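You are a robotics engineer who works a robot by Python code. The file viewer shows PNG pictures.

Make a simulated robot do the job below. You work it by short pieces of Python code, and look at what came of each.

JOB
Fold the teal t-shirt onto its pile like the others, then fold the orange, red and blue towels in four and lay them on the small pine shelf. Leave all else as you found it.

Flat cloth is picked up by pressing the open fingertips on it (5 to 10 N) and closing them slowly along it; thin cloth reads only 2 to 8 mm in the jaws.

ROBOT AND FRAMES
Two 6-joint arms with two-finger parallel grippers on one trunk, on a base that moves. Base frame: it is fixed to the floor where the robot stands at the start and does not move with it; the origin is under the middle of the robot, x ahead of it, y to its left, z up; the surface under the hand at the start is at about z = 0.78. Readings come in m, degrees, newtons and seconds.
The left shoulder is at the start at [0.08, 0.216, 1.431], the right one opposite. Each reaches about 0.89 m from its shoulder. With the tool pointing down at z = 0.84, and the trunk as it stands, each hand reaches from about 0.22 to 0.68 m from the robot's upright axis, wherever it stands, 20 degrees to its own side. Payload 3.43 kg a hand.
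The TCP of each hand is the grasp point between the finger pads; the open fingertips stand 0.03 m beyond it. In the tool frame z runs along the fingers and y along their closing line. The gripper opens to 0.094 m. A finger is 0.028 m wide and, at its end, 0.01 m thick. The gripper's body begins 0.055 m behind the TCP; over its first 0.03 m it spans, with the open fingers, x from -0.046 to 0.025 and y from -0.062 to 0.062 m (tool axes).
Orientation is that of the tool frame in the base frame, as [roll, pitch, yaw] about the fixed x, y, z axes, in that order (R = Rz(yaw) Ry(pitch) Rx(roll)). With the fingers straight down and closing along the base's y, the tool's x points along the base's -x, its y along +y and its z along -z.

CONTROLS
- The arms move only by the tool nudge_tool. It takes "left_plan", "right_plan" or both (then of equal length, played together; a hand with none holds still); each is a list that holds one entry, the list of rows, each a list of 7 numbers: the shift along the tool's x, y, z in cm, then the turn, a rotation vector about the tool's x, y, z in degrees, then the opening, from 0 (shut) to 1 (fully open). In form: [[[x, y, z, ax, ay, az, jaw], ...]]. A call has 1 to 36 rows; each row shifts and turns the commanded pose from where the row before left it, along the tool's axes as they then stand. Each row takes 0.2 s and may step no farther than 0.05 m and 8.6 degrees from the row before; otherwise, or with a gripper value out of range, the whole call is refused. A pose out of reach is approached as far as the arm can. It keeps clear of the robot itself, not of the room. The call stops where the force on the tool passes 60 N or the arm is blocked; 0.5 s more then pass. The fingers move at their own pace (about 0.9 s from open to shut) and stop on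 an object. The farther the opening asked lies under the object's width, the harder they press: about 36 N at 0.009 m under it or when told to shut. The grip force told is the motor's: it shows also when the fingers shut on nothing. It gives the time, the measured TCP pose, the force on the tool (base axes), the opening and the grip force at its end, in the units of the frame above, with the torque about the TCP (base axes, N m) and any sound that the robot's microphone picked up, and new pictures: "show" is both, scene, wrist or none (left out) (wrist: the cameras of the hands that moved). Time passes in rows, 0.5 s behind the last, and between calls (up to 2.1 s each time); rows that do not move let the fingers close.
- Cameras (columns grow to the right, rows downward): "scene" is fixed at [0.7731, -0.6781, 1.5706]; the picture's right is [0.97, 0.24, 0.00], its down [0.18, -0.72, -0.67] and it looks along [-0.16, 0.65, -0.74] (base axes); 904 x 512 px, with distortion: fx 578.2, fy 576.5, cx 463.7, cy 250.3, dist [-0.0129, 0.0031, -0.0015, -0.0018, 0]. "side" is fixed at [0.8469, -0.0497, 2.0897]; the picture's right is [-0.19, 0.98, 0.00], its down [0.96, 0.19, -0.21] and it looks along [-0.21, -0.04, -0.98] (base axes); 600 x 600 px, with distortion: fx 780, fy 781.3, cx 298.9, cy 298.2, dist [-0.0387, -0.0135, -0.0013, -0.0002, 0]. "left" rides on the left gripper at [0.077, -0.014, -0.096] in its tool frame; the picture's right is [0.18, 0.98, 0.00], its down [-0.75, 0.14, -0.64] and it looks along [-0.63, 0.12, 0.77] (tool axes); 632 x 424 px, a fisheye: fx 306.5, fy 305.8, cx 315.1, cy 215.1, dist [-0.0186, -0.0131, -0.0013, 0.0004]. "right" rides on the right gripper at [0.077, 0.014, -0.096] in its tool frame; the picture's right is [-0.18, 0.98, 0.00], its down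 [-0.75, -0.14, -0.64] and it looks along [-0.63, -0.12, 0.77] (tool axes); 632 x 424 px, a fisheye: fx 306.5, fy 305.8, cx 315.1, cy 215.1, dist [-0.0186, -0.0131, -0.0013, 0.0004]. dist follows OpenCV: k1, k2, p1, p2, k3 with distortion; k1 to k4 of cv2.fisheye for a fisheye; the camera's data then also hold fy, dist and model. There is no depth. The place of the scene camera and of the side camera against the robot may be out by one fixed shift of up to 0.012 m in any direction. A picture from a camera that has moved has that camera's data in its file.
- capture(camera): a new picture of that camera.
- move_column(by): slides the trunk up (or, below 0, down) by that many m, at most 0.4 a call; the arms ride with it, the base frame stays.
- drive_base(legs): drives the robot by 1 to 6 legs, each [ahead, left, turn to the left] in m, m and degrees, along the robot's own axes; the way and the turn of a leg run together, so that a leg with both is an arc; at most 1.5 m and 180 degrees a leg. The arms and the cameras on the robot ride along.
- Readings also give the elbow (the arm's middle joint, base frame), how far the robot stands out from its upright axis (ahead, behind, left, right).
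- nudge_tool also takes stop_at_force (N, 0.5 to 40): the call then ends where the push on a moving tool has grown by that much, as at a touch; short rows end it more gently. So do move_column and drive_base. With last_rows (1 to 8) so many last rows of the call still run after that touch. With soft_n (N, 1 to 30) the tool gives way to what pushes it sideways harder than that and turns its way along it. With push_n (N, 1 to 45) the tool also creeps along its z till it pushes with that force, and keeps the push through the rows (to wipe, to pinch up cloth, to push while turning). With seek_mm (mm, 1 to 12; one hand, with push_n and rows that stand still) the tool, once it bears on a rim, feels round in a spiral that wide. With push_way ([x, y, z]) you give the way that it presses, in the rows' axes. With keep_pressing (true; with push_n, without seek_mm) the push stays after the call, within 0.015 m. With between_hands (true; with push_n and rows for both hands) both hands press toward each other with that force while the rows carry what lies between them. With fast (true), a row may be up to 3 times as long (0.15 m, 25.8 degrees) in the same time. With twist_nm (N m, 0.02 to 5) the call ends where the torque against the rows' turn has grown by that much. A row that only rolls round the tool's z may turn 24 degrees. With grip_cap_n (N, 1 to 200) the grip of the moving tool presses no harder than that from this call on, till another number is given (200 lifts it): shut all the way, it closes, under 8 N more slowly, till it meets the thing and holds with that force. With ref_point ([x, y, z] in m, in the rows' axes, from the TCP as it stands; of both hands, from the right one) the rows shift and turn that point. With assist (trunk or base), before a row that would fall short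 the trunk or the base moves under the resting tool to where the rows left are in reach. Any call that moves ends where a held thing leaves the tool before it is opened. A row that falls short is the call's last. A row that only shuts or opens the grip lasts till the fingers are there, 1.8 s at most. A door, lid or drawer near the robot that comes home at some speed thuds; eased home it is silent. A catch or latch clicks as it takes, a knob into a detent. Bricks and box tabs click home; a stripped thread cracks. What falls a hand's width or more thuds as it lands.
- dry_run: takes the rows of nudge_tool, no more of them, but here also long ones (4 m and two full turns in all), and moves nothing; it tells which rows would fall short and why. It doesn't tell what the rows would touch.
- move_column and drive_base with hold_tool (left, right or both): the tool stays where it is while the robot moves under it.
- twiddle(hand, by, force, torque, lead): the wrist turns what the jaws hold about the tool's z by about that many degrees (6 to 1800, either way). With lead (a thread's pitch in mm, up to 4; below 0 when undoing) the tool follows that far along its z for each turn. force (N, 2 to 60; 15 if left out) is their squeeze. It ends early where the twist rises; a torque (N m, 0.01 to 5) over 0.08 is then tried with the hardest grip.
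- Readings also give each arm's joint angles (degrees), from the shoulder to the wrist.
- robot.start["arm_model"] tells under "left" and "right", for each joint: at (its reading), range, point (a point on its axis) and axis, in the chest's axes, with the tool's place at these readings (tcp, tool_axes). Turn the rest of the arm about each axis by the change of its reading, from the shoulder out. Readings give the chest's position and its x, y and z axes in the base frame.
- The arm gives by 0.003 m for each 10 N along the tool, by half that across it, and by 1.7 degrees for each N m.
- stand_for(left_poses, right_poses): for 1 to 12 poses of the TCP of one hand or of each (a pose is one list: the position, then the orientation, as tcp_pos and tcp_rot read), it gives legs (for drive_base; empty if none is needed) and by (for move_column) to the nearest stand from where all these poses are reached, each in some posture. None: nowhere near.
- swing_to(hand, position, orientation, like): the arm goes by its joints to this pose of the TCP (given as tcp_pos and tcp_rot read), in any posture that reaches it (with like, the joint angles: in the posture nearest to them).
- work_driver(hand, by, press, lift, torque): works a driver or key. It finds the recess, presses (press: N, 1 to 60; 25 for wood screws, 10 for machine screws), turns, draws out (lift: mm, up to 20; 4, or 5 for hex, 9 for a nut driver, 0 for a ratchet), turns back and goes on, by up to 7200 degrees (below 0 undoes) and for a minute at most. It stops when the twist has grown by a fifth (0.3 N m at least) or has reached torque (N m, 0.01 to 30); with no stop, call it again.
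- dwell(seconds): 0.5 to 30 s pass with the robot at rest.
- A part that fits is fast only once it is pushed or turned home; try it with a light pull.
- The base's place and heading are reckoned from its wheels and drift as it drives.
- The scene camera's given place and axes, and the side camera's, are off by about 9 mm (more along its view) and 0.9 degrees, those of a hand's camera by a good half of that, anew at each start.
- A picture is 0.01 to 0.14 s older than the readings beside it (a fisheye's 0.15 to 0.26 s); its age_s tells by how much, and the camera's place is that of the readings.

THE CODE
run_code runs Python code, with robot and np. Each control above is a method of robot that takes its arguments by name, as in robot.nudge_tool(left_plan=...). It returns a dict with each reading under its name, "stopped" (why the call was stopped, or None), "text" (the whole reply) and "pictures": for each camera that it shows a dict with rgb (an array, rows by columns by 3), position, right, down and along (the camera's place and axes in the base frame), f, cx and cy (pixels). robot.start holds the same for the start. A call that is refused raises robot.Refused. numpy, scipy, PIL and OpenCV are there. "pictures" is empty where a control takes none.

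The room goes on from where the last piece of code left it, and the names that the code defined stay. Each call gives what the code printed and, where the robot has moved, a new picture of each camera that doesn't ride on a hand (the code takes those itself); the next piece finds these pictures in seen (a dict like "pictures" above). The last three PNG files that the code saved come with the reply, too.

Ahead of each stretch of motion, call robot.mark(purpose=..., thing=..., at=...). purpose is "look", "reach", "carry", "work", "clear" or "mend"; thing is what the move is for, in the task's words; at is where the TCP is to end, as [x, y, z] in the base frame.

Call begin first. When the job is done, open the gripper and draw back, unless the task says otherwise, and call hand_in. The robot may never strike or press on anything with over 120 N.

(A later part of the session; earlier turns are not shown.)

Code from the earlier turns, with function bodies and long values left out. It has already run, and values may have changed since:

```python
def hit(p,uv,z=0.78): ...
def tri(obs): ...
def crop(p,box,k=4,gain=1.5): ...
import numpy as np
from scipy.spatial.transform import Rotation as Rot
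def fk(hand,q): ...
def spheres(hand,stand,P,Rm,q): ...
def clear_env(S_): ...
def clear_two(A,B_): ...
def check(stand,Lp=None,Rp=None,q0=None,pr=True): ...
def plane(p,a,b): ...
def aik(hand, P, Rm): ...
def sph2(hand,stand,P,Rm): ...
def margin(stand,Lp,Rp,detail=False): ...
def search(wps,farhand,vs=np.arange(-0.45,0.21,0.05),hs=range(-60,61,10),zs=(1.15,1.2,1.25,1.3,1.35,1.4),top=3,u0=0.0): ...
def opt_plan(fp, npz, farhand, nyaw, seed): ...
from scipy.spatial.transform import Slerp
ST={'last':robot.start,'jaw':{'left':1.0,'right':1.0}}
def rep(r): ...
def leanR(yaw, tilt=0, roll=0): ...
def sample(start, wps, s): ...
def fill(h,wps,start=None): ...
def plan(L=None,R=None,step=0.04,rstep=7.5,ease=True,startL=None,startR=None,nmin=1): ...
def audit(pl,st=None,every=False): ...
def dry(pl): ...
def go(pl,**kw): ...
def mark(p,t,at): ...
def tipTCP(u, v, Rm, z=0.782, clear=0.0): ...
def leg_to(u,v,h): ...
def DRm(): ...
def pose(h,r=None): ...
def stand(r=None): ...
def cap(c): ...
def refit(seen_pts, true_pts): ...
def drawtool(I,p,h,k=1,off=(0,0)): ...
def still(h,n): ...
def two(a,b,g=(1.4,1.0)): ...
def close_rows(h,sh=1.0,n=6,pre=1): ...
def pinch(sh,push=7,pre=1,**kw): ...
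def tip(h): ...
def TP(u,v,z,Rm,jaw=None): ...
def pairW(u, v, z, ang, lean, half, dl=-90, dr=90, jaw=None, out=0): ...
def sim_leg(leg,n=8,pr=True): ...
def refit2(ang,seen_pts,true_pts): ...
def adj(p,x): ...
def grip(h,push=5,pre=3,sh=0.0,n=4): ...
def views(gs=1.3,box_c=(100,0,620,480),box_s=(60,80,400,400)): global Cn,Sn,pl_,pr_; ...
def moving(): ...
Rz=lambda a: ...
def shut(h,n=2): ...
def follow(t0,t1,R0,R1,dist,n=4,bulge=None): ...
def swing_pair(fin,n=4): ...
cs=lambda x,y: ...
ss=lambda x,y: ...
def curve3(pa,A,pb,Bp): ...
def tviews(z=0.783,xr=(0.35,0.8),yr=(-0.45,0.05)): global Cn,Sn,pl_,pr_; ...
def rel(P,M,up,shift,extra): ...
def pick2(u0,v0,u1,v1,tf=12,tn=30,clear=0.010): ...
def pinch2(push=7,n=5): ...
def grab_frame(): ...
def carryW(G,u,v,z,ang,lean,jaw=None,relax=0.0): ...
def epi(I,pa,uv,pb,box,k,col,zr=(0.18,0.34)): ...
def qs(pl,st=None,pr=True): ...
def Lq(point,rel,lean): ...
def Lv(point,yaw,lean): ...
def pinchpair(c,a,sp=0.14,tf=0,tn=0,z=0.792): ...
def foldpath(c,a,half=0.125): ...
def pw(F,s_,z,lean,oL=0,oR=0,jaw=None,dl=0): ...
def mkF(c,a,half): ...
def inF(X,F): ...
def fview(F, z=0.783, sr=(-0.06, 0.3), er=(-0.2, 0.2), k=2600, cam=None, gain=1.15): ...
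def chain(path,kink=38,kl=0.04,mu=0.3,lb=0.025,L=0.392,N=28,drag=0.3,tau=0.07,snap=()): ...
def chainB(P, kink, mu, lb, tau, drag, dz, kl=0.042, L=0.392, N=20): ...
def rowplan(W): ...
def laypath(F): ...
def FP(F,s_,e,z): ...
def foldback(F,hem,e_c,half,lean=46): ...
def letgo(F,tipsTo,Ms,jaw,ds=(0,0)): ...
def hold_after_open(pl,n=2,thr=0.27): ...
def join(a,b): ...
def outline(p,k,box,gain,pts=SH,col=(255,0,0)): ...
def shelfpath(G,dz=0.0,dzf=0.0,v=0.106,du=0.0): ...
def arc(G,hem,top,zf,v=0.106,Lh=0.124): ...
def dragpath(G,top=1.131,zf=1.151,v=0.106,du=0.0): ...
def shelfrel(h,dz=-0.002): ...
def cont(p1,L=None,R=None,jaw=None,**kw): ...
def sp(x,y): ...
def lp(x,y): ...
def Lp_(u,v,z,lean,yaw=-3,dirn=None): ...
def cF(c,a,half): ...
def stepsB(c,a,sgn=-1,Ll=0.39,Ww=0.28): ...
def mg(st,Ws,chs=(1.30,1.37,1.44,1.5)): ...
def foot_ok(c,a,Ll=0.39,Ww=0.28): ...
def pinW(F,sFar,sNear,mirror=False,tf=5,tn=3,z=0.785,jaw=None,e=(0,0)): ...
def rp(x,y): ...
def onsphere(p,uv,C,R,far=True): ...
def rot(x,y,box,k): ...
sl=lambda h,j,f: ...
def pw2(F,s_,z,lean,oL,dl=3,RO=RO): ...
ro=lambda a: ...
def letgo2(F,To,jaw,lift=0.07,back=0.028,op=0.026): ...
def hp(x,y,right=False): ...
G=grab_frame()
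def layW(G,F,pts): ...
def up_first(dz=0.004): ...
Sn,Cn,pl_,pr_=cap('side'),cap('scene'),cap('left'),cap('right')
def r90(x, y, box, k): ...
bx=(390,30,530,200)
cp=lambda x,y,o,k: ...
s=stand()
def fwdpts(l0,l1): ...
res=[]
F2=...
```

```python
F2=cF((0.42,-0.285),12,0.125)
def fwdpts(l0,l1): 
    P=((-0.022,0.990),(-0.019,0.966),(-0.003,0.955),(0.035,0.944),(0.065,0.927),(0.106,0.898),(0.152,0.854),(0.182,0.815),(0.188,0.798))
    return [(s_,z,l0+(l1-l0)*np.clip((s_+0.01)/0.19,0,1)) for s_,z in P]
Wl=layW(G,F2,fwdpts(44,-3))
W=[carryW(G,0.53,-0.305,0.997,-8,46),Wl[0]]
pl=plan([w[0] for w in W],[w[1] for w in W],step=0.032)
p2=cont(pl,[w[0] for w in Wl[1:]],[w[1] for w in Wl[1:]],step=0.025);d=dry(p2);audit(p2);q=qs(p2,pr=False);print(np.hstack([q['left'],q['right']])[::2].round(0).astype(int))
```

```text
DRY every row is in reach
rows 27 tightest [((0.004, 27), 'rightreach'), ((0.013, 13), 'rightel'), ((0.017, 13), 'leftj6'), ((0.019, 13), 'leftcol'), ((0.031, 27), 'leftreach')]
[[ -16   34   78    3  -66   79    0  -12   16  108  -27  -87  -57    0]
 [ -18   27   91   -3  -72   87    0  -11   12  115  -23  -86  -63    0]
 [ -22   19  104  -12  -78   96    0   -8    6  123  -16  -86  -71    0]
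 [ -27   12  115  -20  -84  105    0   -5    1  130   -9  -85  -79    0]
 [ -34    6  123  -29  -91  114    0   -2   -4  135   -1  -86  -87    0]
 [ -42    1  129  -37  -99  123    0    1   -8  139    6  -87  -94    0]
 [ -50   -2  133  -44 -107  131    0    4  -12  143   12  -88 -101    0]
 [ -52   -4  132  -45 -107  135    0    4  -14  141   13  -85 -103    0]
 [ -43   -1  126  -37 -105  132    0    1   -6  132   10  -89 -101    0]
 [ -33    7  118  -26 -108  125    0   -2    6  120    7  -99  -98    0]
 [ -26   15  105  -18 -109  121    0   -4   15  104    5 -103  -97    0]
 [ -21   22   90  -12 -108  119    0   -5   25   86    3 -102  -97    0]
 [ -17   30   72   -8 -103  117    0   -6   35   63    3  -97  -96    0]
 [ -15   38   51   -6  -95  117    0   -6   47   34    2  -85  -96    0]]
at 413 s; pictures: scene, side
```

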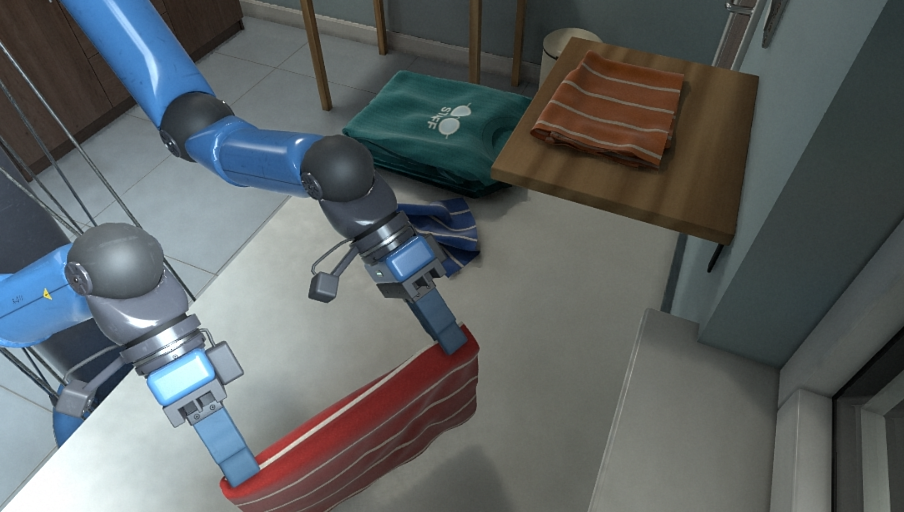

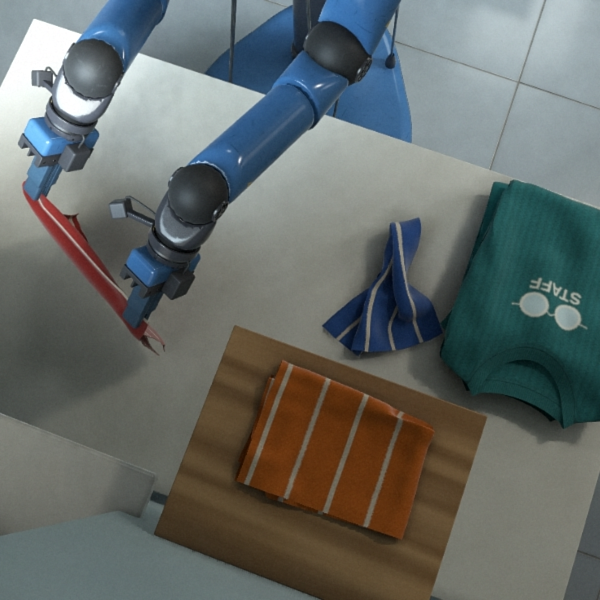

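```python
mark('work','red towel',Wl[-1][1][0]);go(pl);robot.dwell(seconds=1.0)
pa,pb=cap('right'),cap('scene')
pl=plan([w[0] for w in Wl[1:]],[w[1] for w in Wl[1:]],step=0.022);go(pl)
Sn,Cn,pl_,pr_=cap('side'),cap('scene'),cap('left'),cap('right')
fview(F2,sr=(-0.06,0.27),er=(-0.2,0.2),cam=Sn).save('a.png');crop(Cn,(130,250,520,512),3,1.1).save('b.png');two(pl_,pr_,(1.2,1.2)).save('c.png')
```

```text
t=416.4 stop=None stand=[-0.035, -0.225, 0.196, 1.343]
  l uvz=[0.3527, -0.1754, 1.0122] yaw=102 lean=(42,21) F=[0.3, 0.0, -2.2] w=0.0025 g=36 q=[-52, -3, 0, 133, -46, -109, 133]
  r uvz=[0.4038, -0.4171, 1.0111] yaw=102 lean=(43,14) F=[1.6, 1.2, -1.8] w=0.0027 g=13 q=[4, -13, 0, 143, 13, -88, -102]
  left joints allow a turn about the tool's z of: [300.0, -40.0]
  right joints allow a turn about the tool's z of: [270.0, -70.0]
t=421.3 stop=None stand=[-0.035, -0.225, 0.196, 1.343]
  l uvz=[0.5807, -0.1275, 0.827] yaw=102 lean=(-4,7) F=[-0.8, -0.6, 2.2] w=0.0025 g=36 q=[-15, 39, 0, 48, -6, -93, 117]
  r uvz=[0.6311, -0.368, 0.8282] yaw=103 lean=(-4,2) F=[1.1, 1.4, -0.9] w=0.0027 g=12 q=[-6, 50, 0, 28, 2, -81, -96]
  left joints allow a turn about the tool's z of: [280.0, -50.0]
  right joints allow a turn about the tool's z of: [260.0, -70.0]
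at 421 s; pictures: scene, side, a.png, b.png, c.png
```

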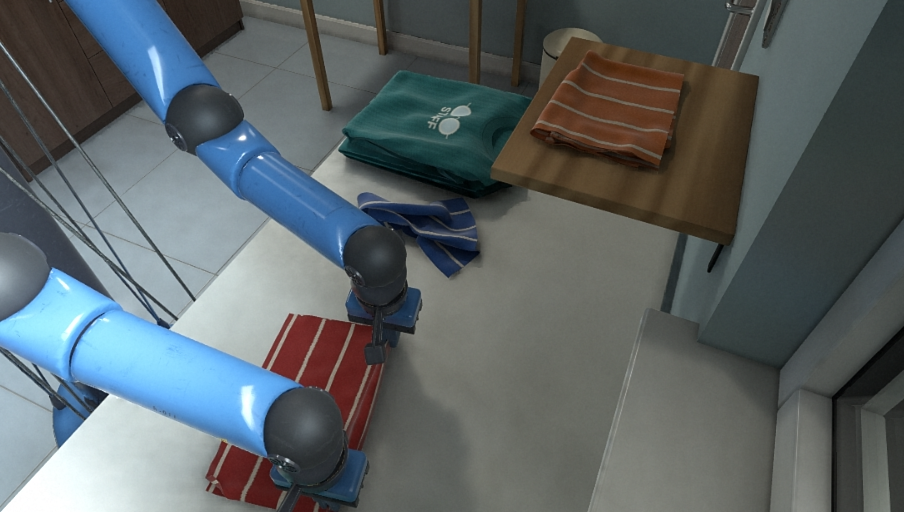

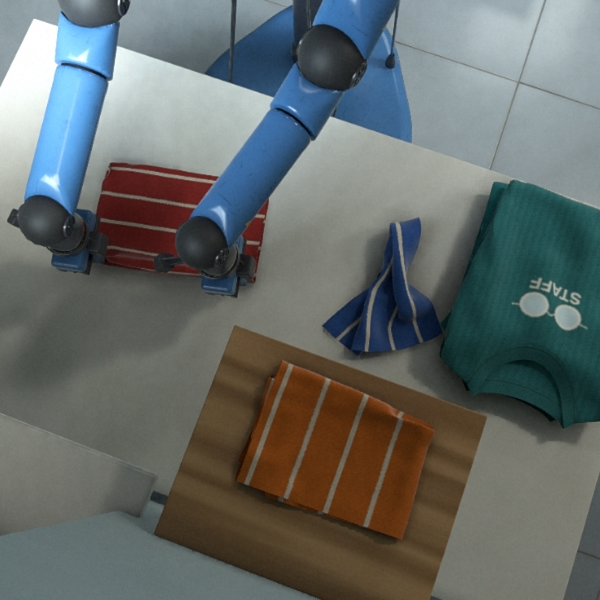

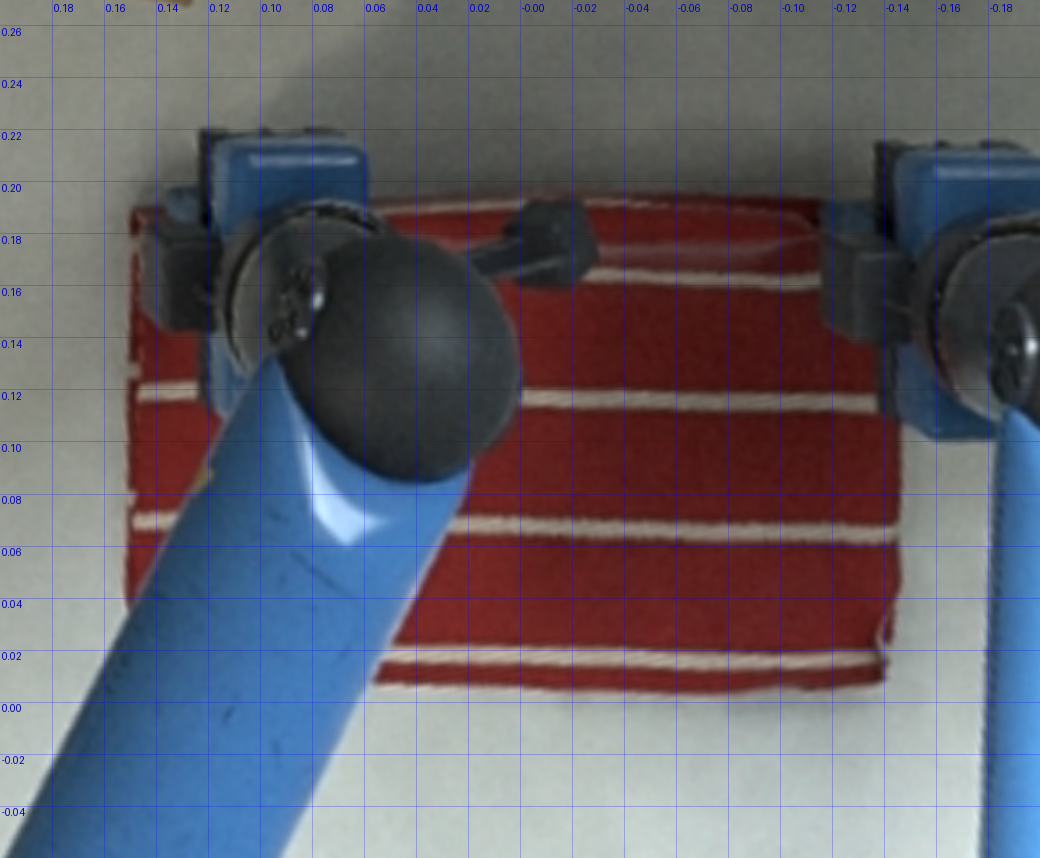

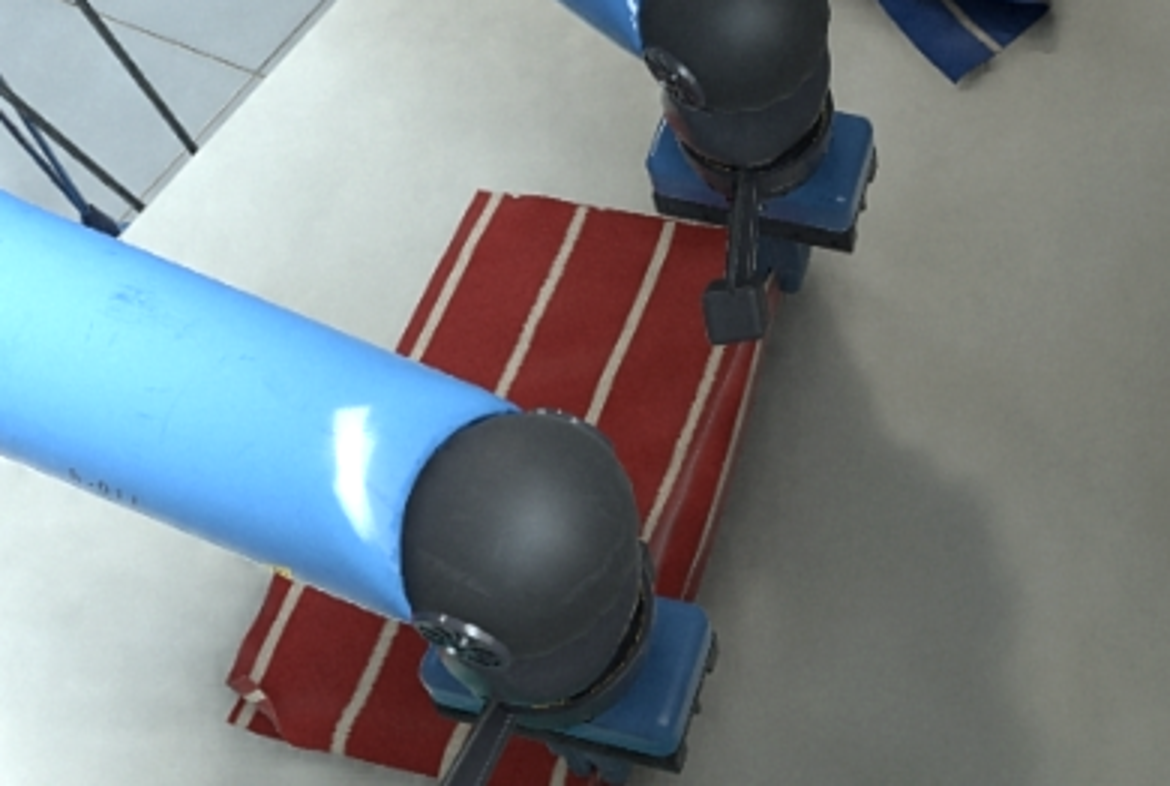

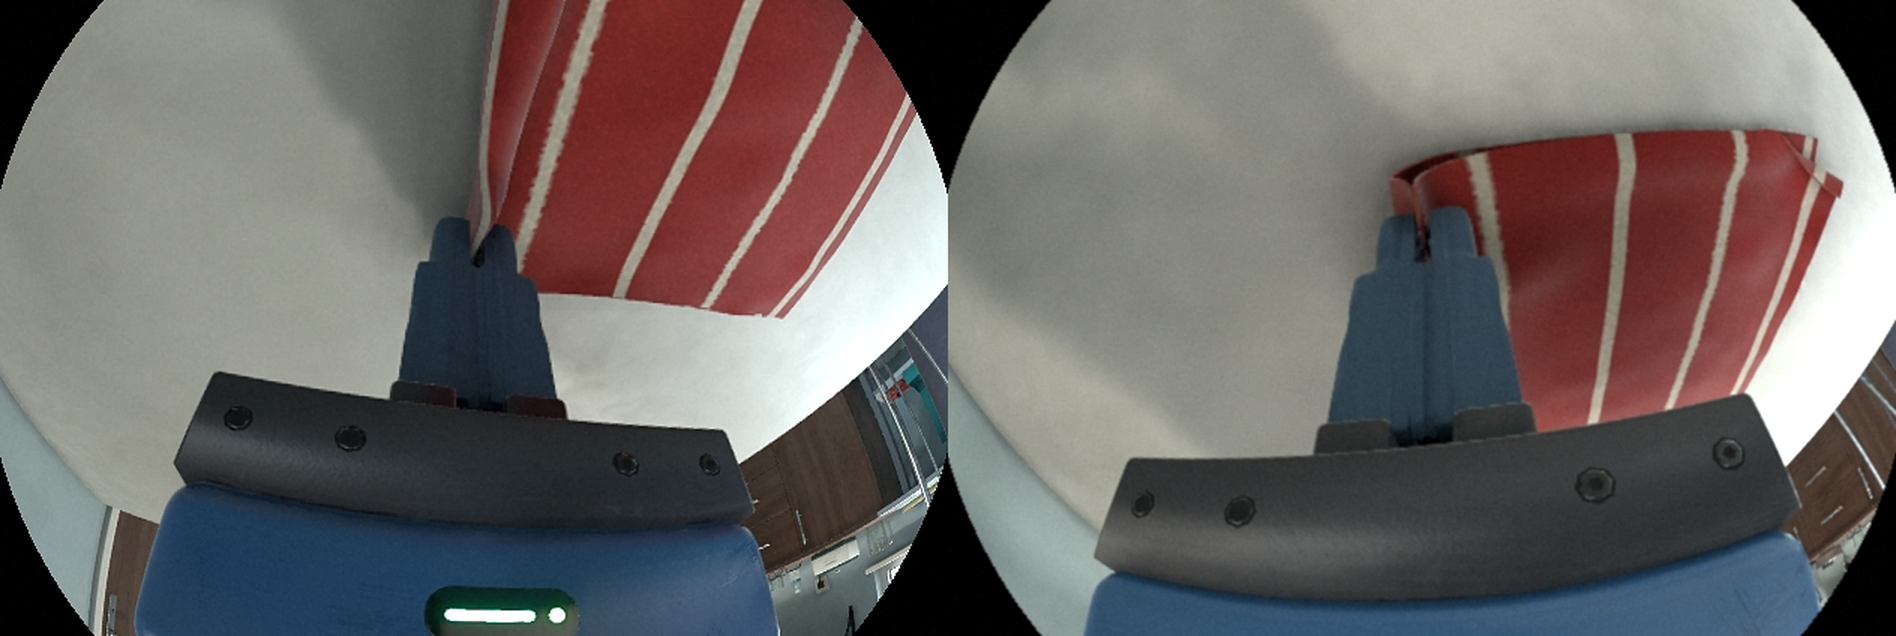

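```python
s=stand()
def pin2(F,sf,sn,e,z,yL,tf=3,tn=9,jaw=None):
    a=F['a'];ML=leanR(a,tf) if yL==0 else leanR(a-180,-tf);MR=leanR(a,tn)
    return [(tipTCP(*FP(F,sf,e[0],0)[:2],ML,z),ML,jaw),(tipTCP(*FP(F,sn,e[1],0)[:2],MR,z),MR,jaw)]
for yL in(0,180):
    for sf,sn,tn in((0.172,0.024,9),(0.176,0.022,12)):
        w=pin2(F2,sf,sn,(0.002,0.002),0.786,yL,3,tn);print(yL,sf,sn,tn,margin(s,w[0][:2],w[1][:2],True))
def letgoV(F,To,jaw):
    out={}
    for j,h in enumerate(('left','right')):
        P,M=pose(h);dv=Rz(F['a'])[:,0];t=tip(h);M2=Rz(F['a'])@Rot.from_euler('y',-3,degrees=True).as_matrix()@Rz(-F['a'])@M
        b=TP(*(t+0.007*dv+[0,0,0.001]),M2,0.024);c=TP(*(t+0.012*dv+[0,0,0.036]),M2,0.024)
        out[h]=[b,c,To[j]]
    p1=rowplan([[out['left'][0],out['right'][0]]]*2+[[out['left'][1],out['right'][1]]])
    return cont(p1,out['left'][2:],out['right'][2:])
To=pin2(F2,0.174,0.024,(0.002,0.002),0.84,0,4,10,0.064)
pl=letgoV(F2,To,0.064);d=dry(pl);audit(pl);q=qs(pl,pr=False);print(np.hstack([q['left'],q['right']])[::2].round(0).astype(int))
```

```text
0 0.172 0.024 9 [(0.007, 'two'), (0.015, 'leftreach'), (0.047, 'rightcol')]
0 0.176 0.022 12 [(0.013, 'leftreach'), (0.019, 'two'), (0.046, 'rightcol')]
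180 0.172 0.024 9 [(0.012, 'two'), (0.015, 'leftreach'), (0.047, 'rightcol')]
180 0.176 0.022 12 [(0.013, 'leftreach'), (0.024, 'two'), (0.046, 'rightcol')]
DRY every row is in reach
rows 17 tightest [((-0.021, 12), 'two'), ((0.004, 0), 'rightreach'), ((0.031, 0), 'leftreach'), ((0.048, 16), 'rightcol'), ((0.053, 14), 'rightj6')]
[[ -15   39   48   -6  -93  117    0   -6   50   28    2  -81  -97    0]
 [ -15   37   51   -7  -92  117    0   -6   47   33    2  -81  -97    0]
 [ -15   38   57   -7  -97  113    0   -6   43   47    3  -91  -92    0]
 [ -17   38   57   -7  -96  100    0   -8   35   63    3  -96  -76    0]
 [ -19   38   57   -7  -95   88    0  -10   28   74    4  -99  -59    0]
 [ -21   38   57   -6  -94   75    0  -12   22   84    3 -100  -43    0]
 [ -22   38   57   -5  -93   63    0  -15   16   92    2 -101  -26    0]
 [ -23   39   55   -4  -92   50    0  -19   12   99    0 -102   -8    0]
 [ -24   40   54   -3  -91   39    0  -22    8  104   -2 -102    7    0]]
at 421 s; pictures: scene, side
```

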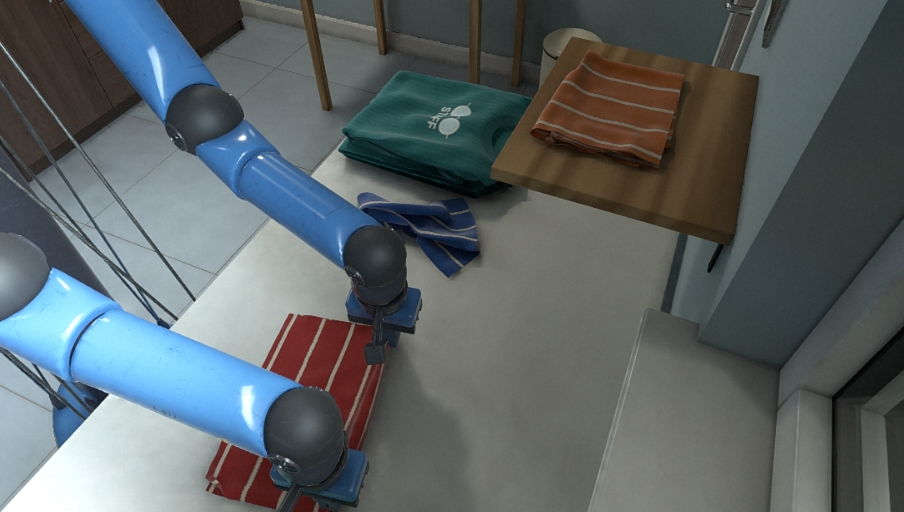

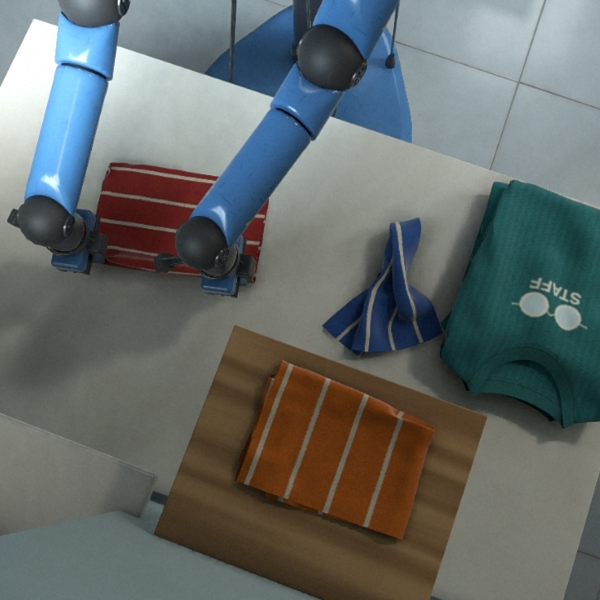

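```python
def letgoV(F,To,jaw,mids):
    out={}
    for j,h in enumerate(('left','right')):
        P,M=pose(h);dv=Rz(F['a'])[:,0];t=tip(h);M2=Rz(F['a'])@Rot.from_euler('y',-3,degrees=True).as_matrix()@Rz(-F['a'])@M
        b=TP(*(t+0.007*dv+[0,0,0.001]),M2,0.024);c=TP(*(t+0.012*dv+[0,0,0.036]),M2,0.024)
        Mm=Slerp([0,1],Rot.from_matrix([M2,To[j][1]]))(0.55).as_matrix()
        out[h]=[b,c,TP(*FP(F,*mids[j]),Mm,jaw),To[j]]
    p1=rowplan([[out['left'][0],out['right'][0]]]*2+[[out['left'][1],out['right'][1]]])
    return cont(p1,out['left'][2:],out['right'][2:])
To=pin2(F2,0.178,0.025,(0.002,0.002),0.835,0,4,11,0.064)
pl=letgoV(F2,To,0.064,((0.195,0.06,0.85),(0.075,-0.10,0.85)));d=dry(pl);audit(pl)
assert 'every row' in d['text']
worst=min(margin(s,(pl['left']['P'][i],pl['left']['M'][i]),(pl['right']['P'][i],pl['right']['M'][i])) for i in range(len(pl['left']['P'])));assert worst>0
mark('reach','red towel',To[1][0]-[0,0,0.049]);go(pl)
Sn,Cn,pl_,pr_=cap('side'),cap('scene'),cap('left'),cap('right')
fview(F2,sr=(-0.06,0.27),er=(-0.2,0.2),cam=Sn).save('a.png');crop(Cn,(130,250,520,512),3,1.1).save('b.png');two(pl_,pr_,(1.2,1.2)).save('c.png')
```

```text
DRY every row is in reach
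rows 17 tightest [((0.004, 0), 'rightreach'), ((0.011, 17), 'two'), ((0.031, 0), 'leftreach'), ((0.042, 11), 'rightj6'), ((0.047, 17), 'rightcol')]
t=425.2 stop=None stand=[-0.035, -0.225, 0.196, 1.343]
  l uvz=[0.5915, -0.2468, 0.8667] yaw=12 lean=(4,1) F=[-1.1, -0.6, 0.6] w=0.0645 g=0 q=[-24, 41, 0, 51, -2, -89, 36]
  r uvz=[0.4383, -0.2795, 0.8657] yaw=12 lean=(11,2) F=[1.1, -0.0, -1.0] w=0.0647 g=0 q=[-23, 6, 0, 105, -2, -100, 11]
  left joints allow a turn about the tool's z of: [200.0, -130.0]
  right joints allow a turn about the tool's z of: [160.0, -180.0]
at 425 s; pictures: scene, side, a.png, b.png, c.png
```

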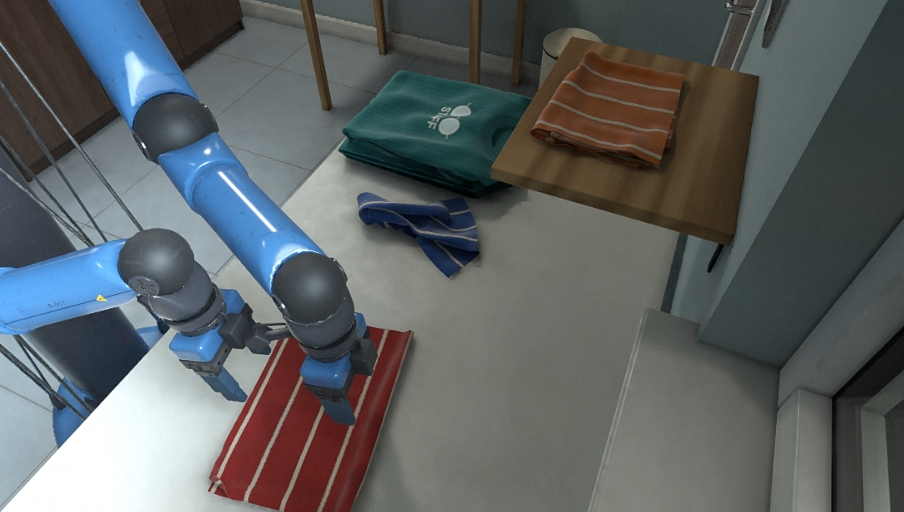

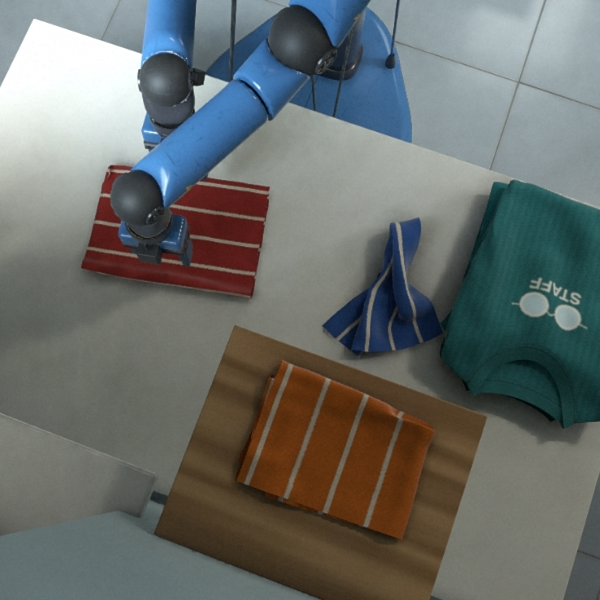

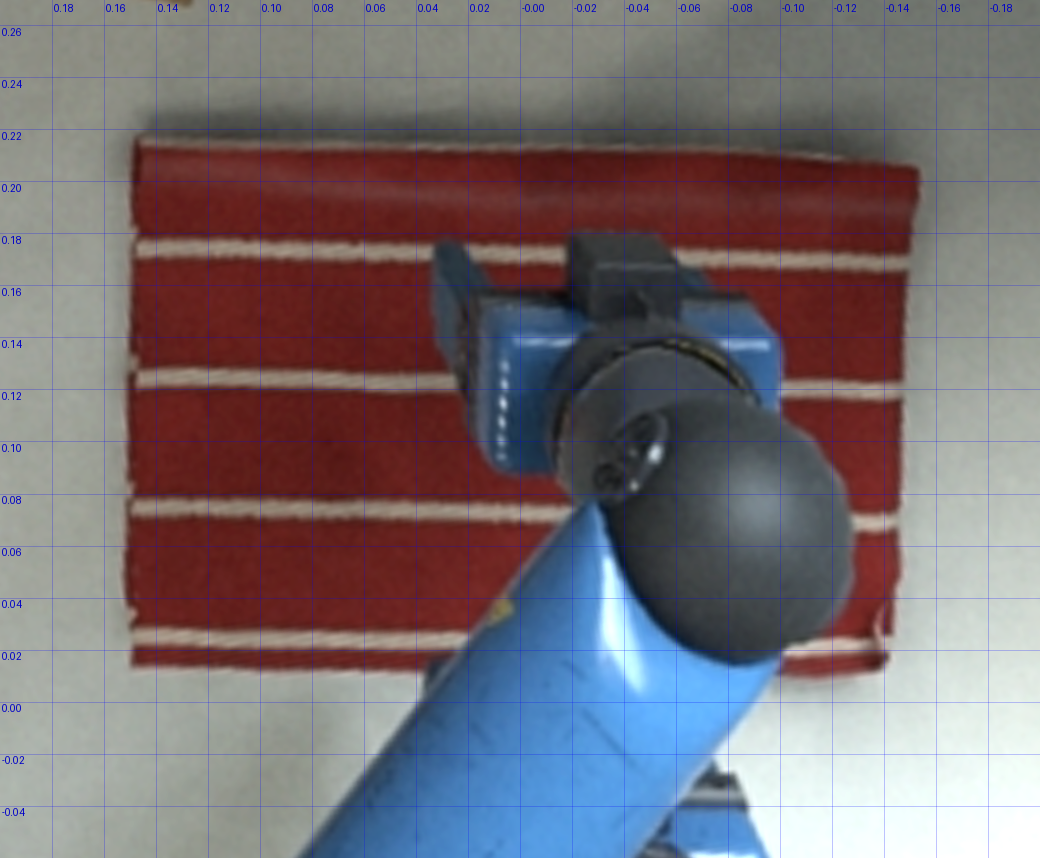

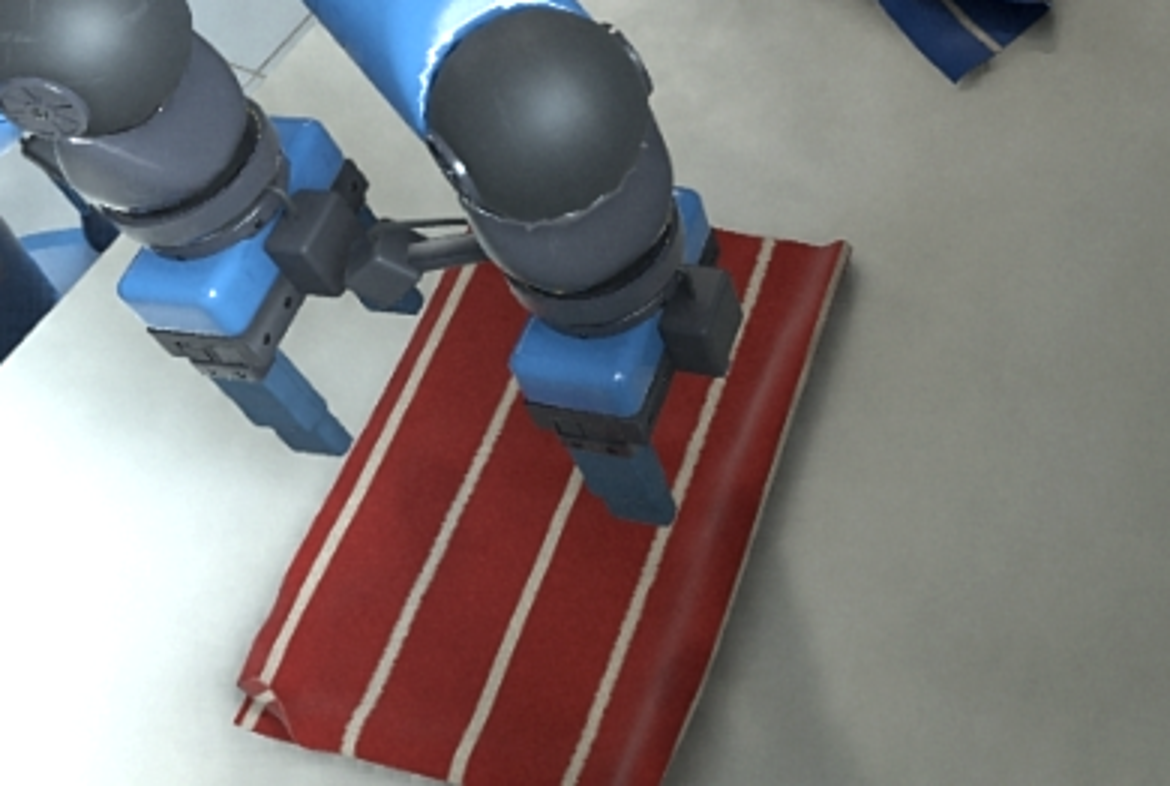

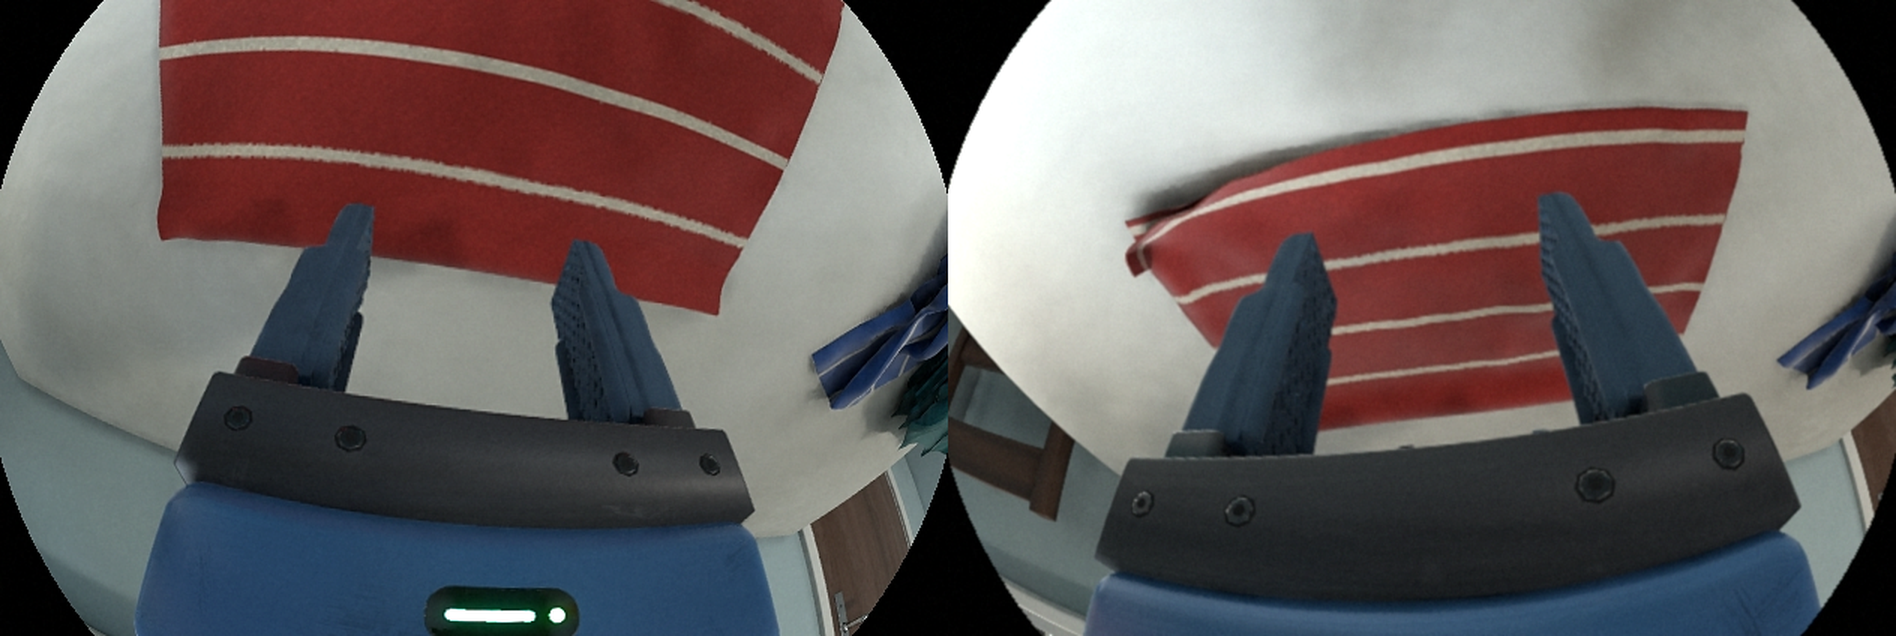

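```python
for uv in((163,151),(745,243),(161,53),(787,165)): print('L',inF(hit(pl_,hp(*uv),0.786),F2))
for uv in((1178,300),(1724,217),(1745,135),(1126,222)): print('R',inF(hit(pr_,hp(*uv,True),0.786),F2))
for sf,sn,tf,tn in((0.186,0.033,3,9),(0.186,0.031,2,8),(0.184,0.031,1,7),(0.187,0.032,4,10)):
    w=pin2(F2,sf,sn,(0.0,0.003),0.788,0,tf,tn);print(sf,sn,tf,tn,margin(stand(),w[0][:2],w[1][:2],True))
```

```text
L [ 0.175 -0.144  0.786]
L [0.174 0.139 0.786]
L [ 0.126 -0.141  0.786]
L [0.127 0.14  0.786]
R [ 0.066 -0.142  0.786]
R [0.067 0.155 0.786]
R [0.017 0.155 0.786]
R [ 0.008 -0.139  0.786]
0.186 0.033 3 9 [(0.005, 'leftreach'), (0.013, 'two'), (0.048, 'rightcol')]
0.186 0.031 2 8 [(0.002, 'leftreach'), (0.015, 'two'), (0.048, 'rightcol')]
0.184 0.031 1 7 [(0.001, 'leftreach'), (0.014, 'two'), (0.048, 'rightcol')]
0.187 0.032 4 10 [(0.008, 'leftreach'), (0.014, 'two'), (0.047, 'rightcol')]
at 425 s; pictures: none, as the robot has not moved
```

```python
w=pin2(F2,0.186,0.032,(0.0,0.003),0.787,0,3,9,0.064)
pl=plan([(w[0][0]+[0,0,0.015],*w[0][1:]),w[0]],[(w[1][0]+[0,0,0.015],*w[1][1:]),w[1]],step=0.02);d=dry(pl);assert 'every row' in d['text']
mark('reach','red towel',w[1][0]);go(pl)
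pinch2(7,7)
Sn,Cn,pl_,pr_=cap('side'),cap('scene'),cap('left'),cap('right')
fview(F2,sr=(-0.06,0.27),er=(-0.2,0.2),cam=Sn).save('a.png');crop(Cn,(130,250,520,512),3,1.1).save('b.png');two(pl_,pr_,(1.2,1.2)).save('c.png')
```

```text
DRY every row is in reach
t=426.3 stop=None stand=[-0.035, -0.225, 0.196, 1.343]
  l uvz=[0.6002, -0.2468, 0.8176] yaw=12 lean=(3,1) F=[-1.2, -0.3, 0.7] w=0.0645 g=0 q=[-24, 48, 0, 30, -2, -75, 36]
  r uvz=[0.446, -0.2769, 0.8182] yaw=12 lean=(9,2) F=[0.6, -0.0, 0.1] w=0.0647 g=0 q=[-23, 7, 0, 95, -2, -94, 10]
  left joints allow a turn about the tool's z of: [200.0, -130.0]
  right joints allow a turn about the tool's z of: [160.0, -180.0]
t=427.5 stop=None stand=[-0.036, -0.225, 0.202, 1.343]
  l uvz=[0.6005, -0.2469, 0.8121] yaw=12 lean=(3,1) F=[0.4, -1.1, 5.5] w=0.0645 g=0 q=[-24, 50, 0, 25, -2, -72, 36]
  r uvz=[0.4471, -0.2763, 0.8139] yaw=12 lean=(9,2) F=[0.3, 1.3, 6.5] w=0.0618 g=0 q=[-23, 8, 0, 94, -2, -93, 10]
  left_mean force: [-0.22, -0.79, 2.24]
  right_mean force: [0.48, 0.91, 3.23]
  left joints allow a turn about the tool's z of: [200.0, -130.0]
  right joints allow a turn about the tool's z of: [160.0, -180.0]
t=436.6 stop=None stand=[-0.036, -0.225, 0.196, 1.343]
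  l uvz=[0.6011, -0.2473, 0.812] yaw=12 lean=(3,0) F=[-2.2, -0.4, 5.8] w=0.0039 g=5 q=[-24, 50, 0, 23, -2, -71, 36]
  r uvz=[0.4477, -0.2761, 0.8139] yaw=12 lean=(9,2) F=[2.1, 0.6, 8.0] w=0.0044 g=36 q=[-23, 8, 0, 94, -2, -92, 11]
  left_mean force: [-1.9, -0.5, 6.79]
  right_mean force: [1.75, 0.47, 7.29]
  left joints allow a turn about the tool's z of: [200.0, -130.0]
  right joints allow a turn about the tool's z of: [160.0, -180.0]
at 437 s; pictures: scene, side, a.png, b.png, c.png
```

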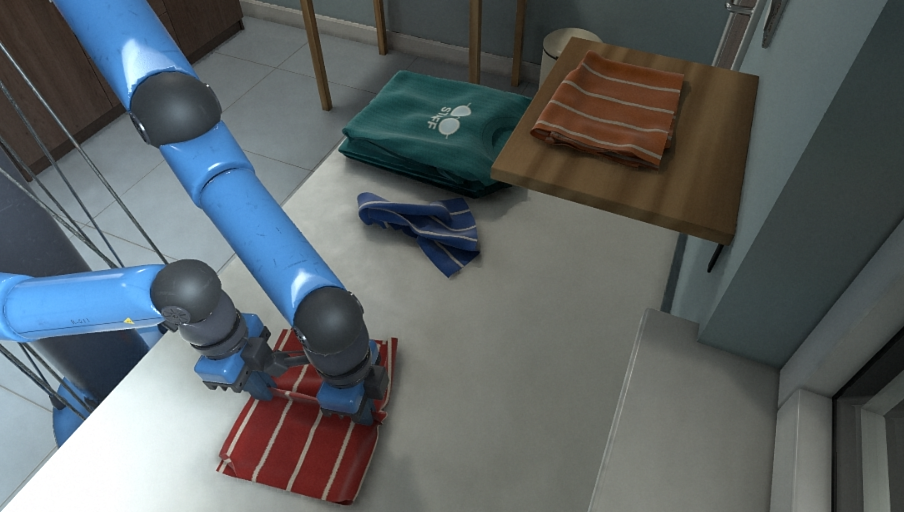

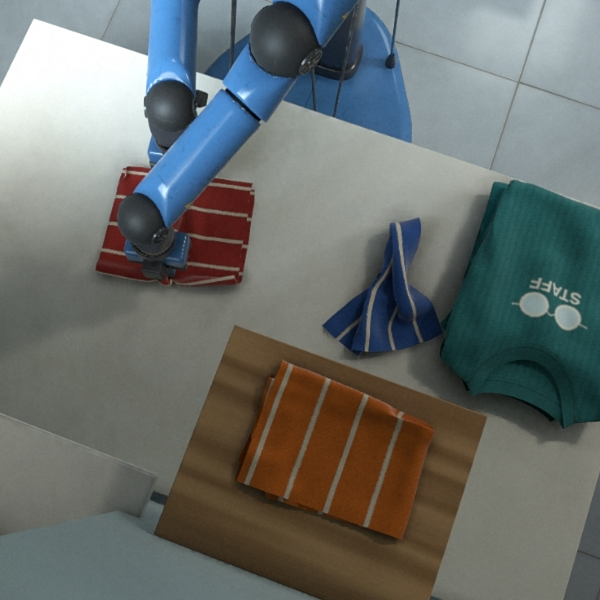

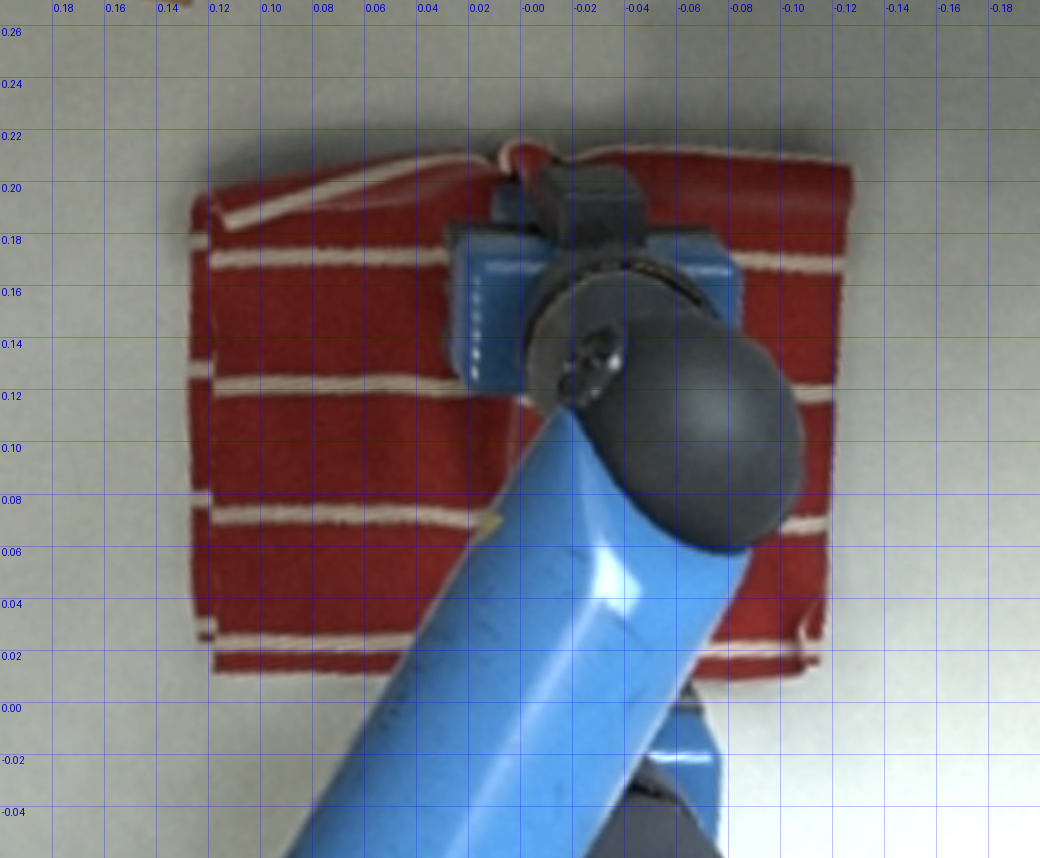

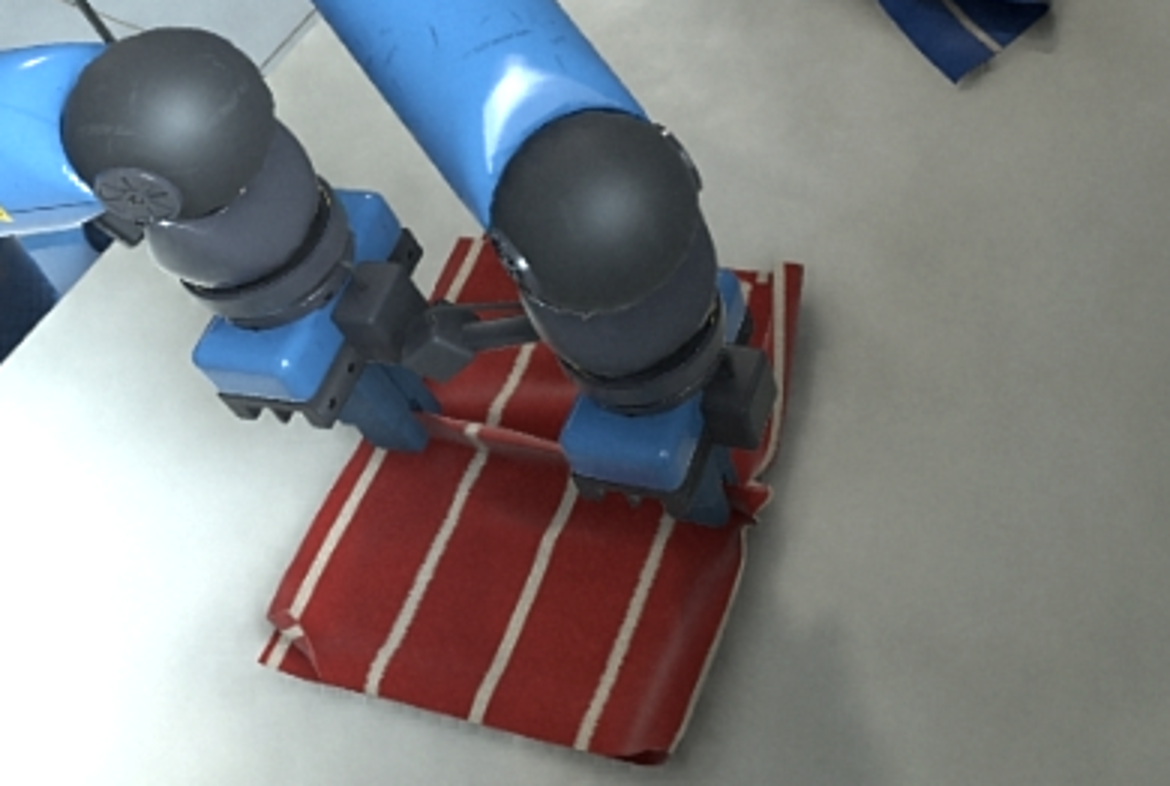

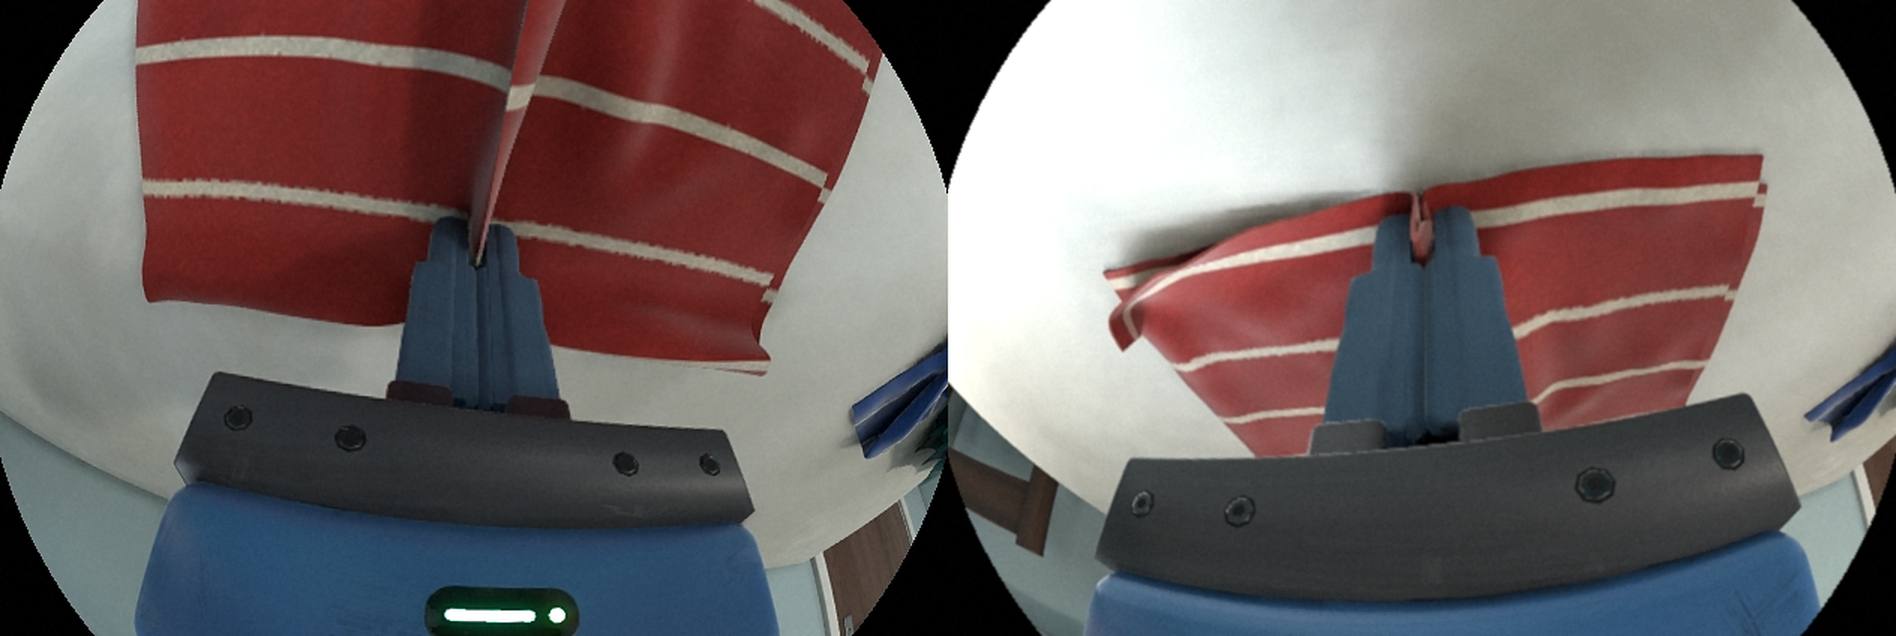

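```python
r=rep(robot.nudge_tool(left_plan=[[[0,0,-0.1,0,0,0,0.0],[0,0,0,0,0,0,0.0]]],grip_cap_n=24))
assert ST['last']['left_grip_force']>12
G=grab_frame();print(G['ang'],G['m'])
mark('work','red towel',pose('right')[0]+[0,0,0.04])
pl=plan(*[[(pose(h)[0]+[0,0,0.04],pose(h)[1],0.0)] for h in('left','right')],step=0.014);d=dry(pl);assert 'every row' in d['text'];go(pl)
Sn,Cn,pl_,pr_=cap('side'),cap('scene'),cap('left'),cap('right')
fview(F2,sr=(-0.06,0.27),er=(-0.2,0.2),cam=Sn).save('a.png');crop(Cn,(130,250,520,512),3,1.1).save('b.png');two(pl_,pr_,(1.2,1.2)).save('c.png')
```

```text
t=437.4 stop=None stand=[-0.036, -0.225, 0.196, 1.343]
  l uvz=[0.6003, -0.2466, 0.8121] yaw=12 lean=(3,0) F=[-1.2, -1.0, 5.1] w=0.0032 g=20 q=[-24, 49, 0, 25, -2, -72, 36]
  r uvz=[0.4477, -0.2761, 0.8139] yaw=12 lean=(9,2) F=[1.9, 0.7, 8.1] w=0.0044 g=35 q=[-23, 8, 0, 94, -2, -92, 11]
  left joints allow a turn about the tool's z of: [200.0, -130.0]
-79.11244509171564 [ 0.52717015 -0.26081811  0.7832152 ]
DRY every row is in reach
t=439.5 stop=None stand=[-0.035, -0.225, 0.196, 1.343]
  l uvz=[0.601, -0.2459, 0.849] yaw=12 lean=(3,0) F=[0.4, 0.6, -1.0] w=0.0032 g=20 q=[-24, 45, 0, 42, -2, -84, 36]
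  r uvz=[0.4483, -0.2768, 0.8488] yaw=12 lean=(9,2) F=[0.7, 1.1, -1.3] w=0.0044 g=36 q=[-23, 8, 0, 99, -2, -99, 10]
  left joints allow a turn about the tool's z of: [200.0, -130.0]
  right joints allow a turn about the tool's z of: [160.0, -180.0]
at 440 s; pictures: scene, side, a.png, b.png, c.png
```

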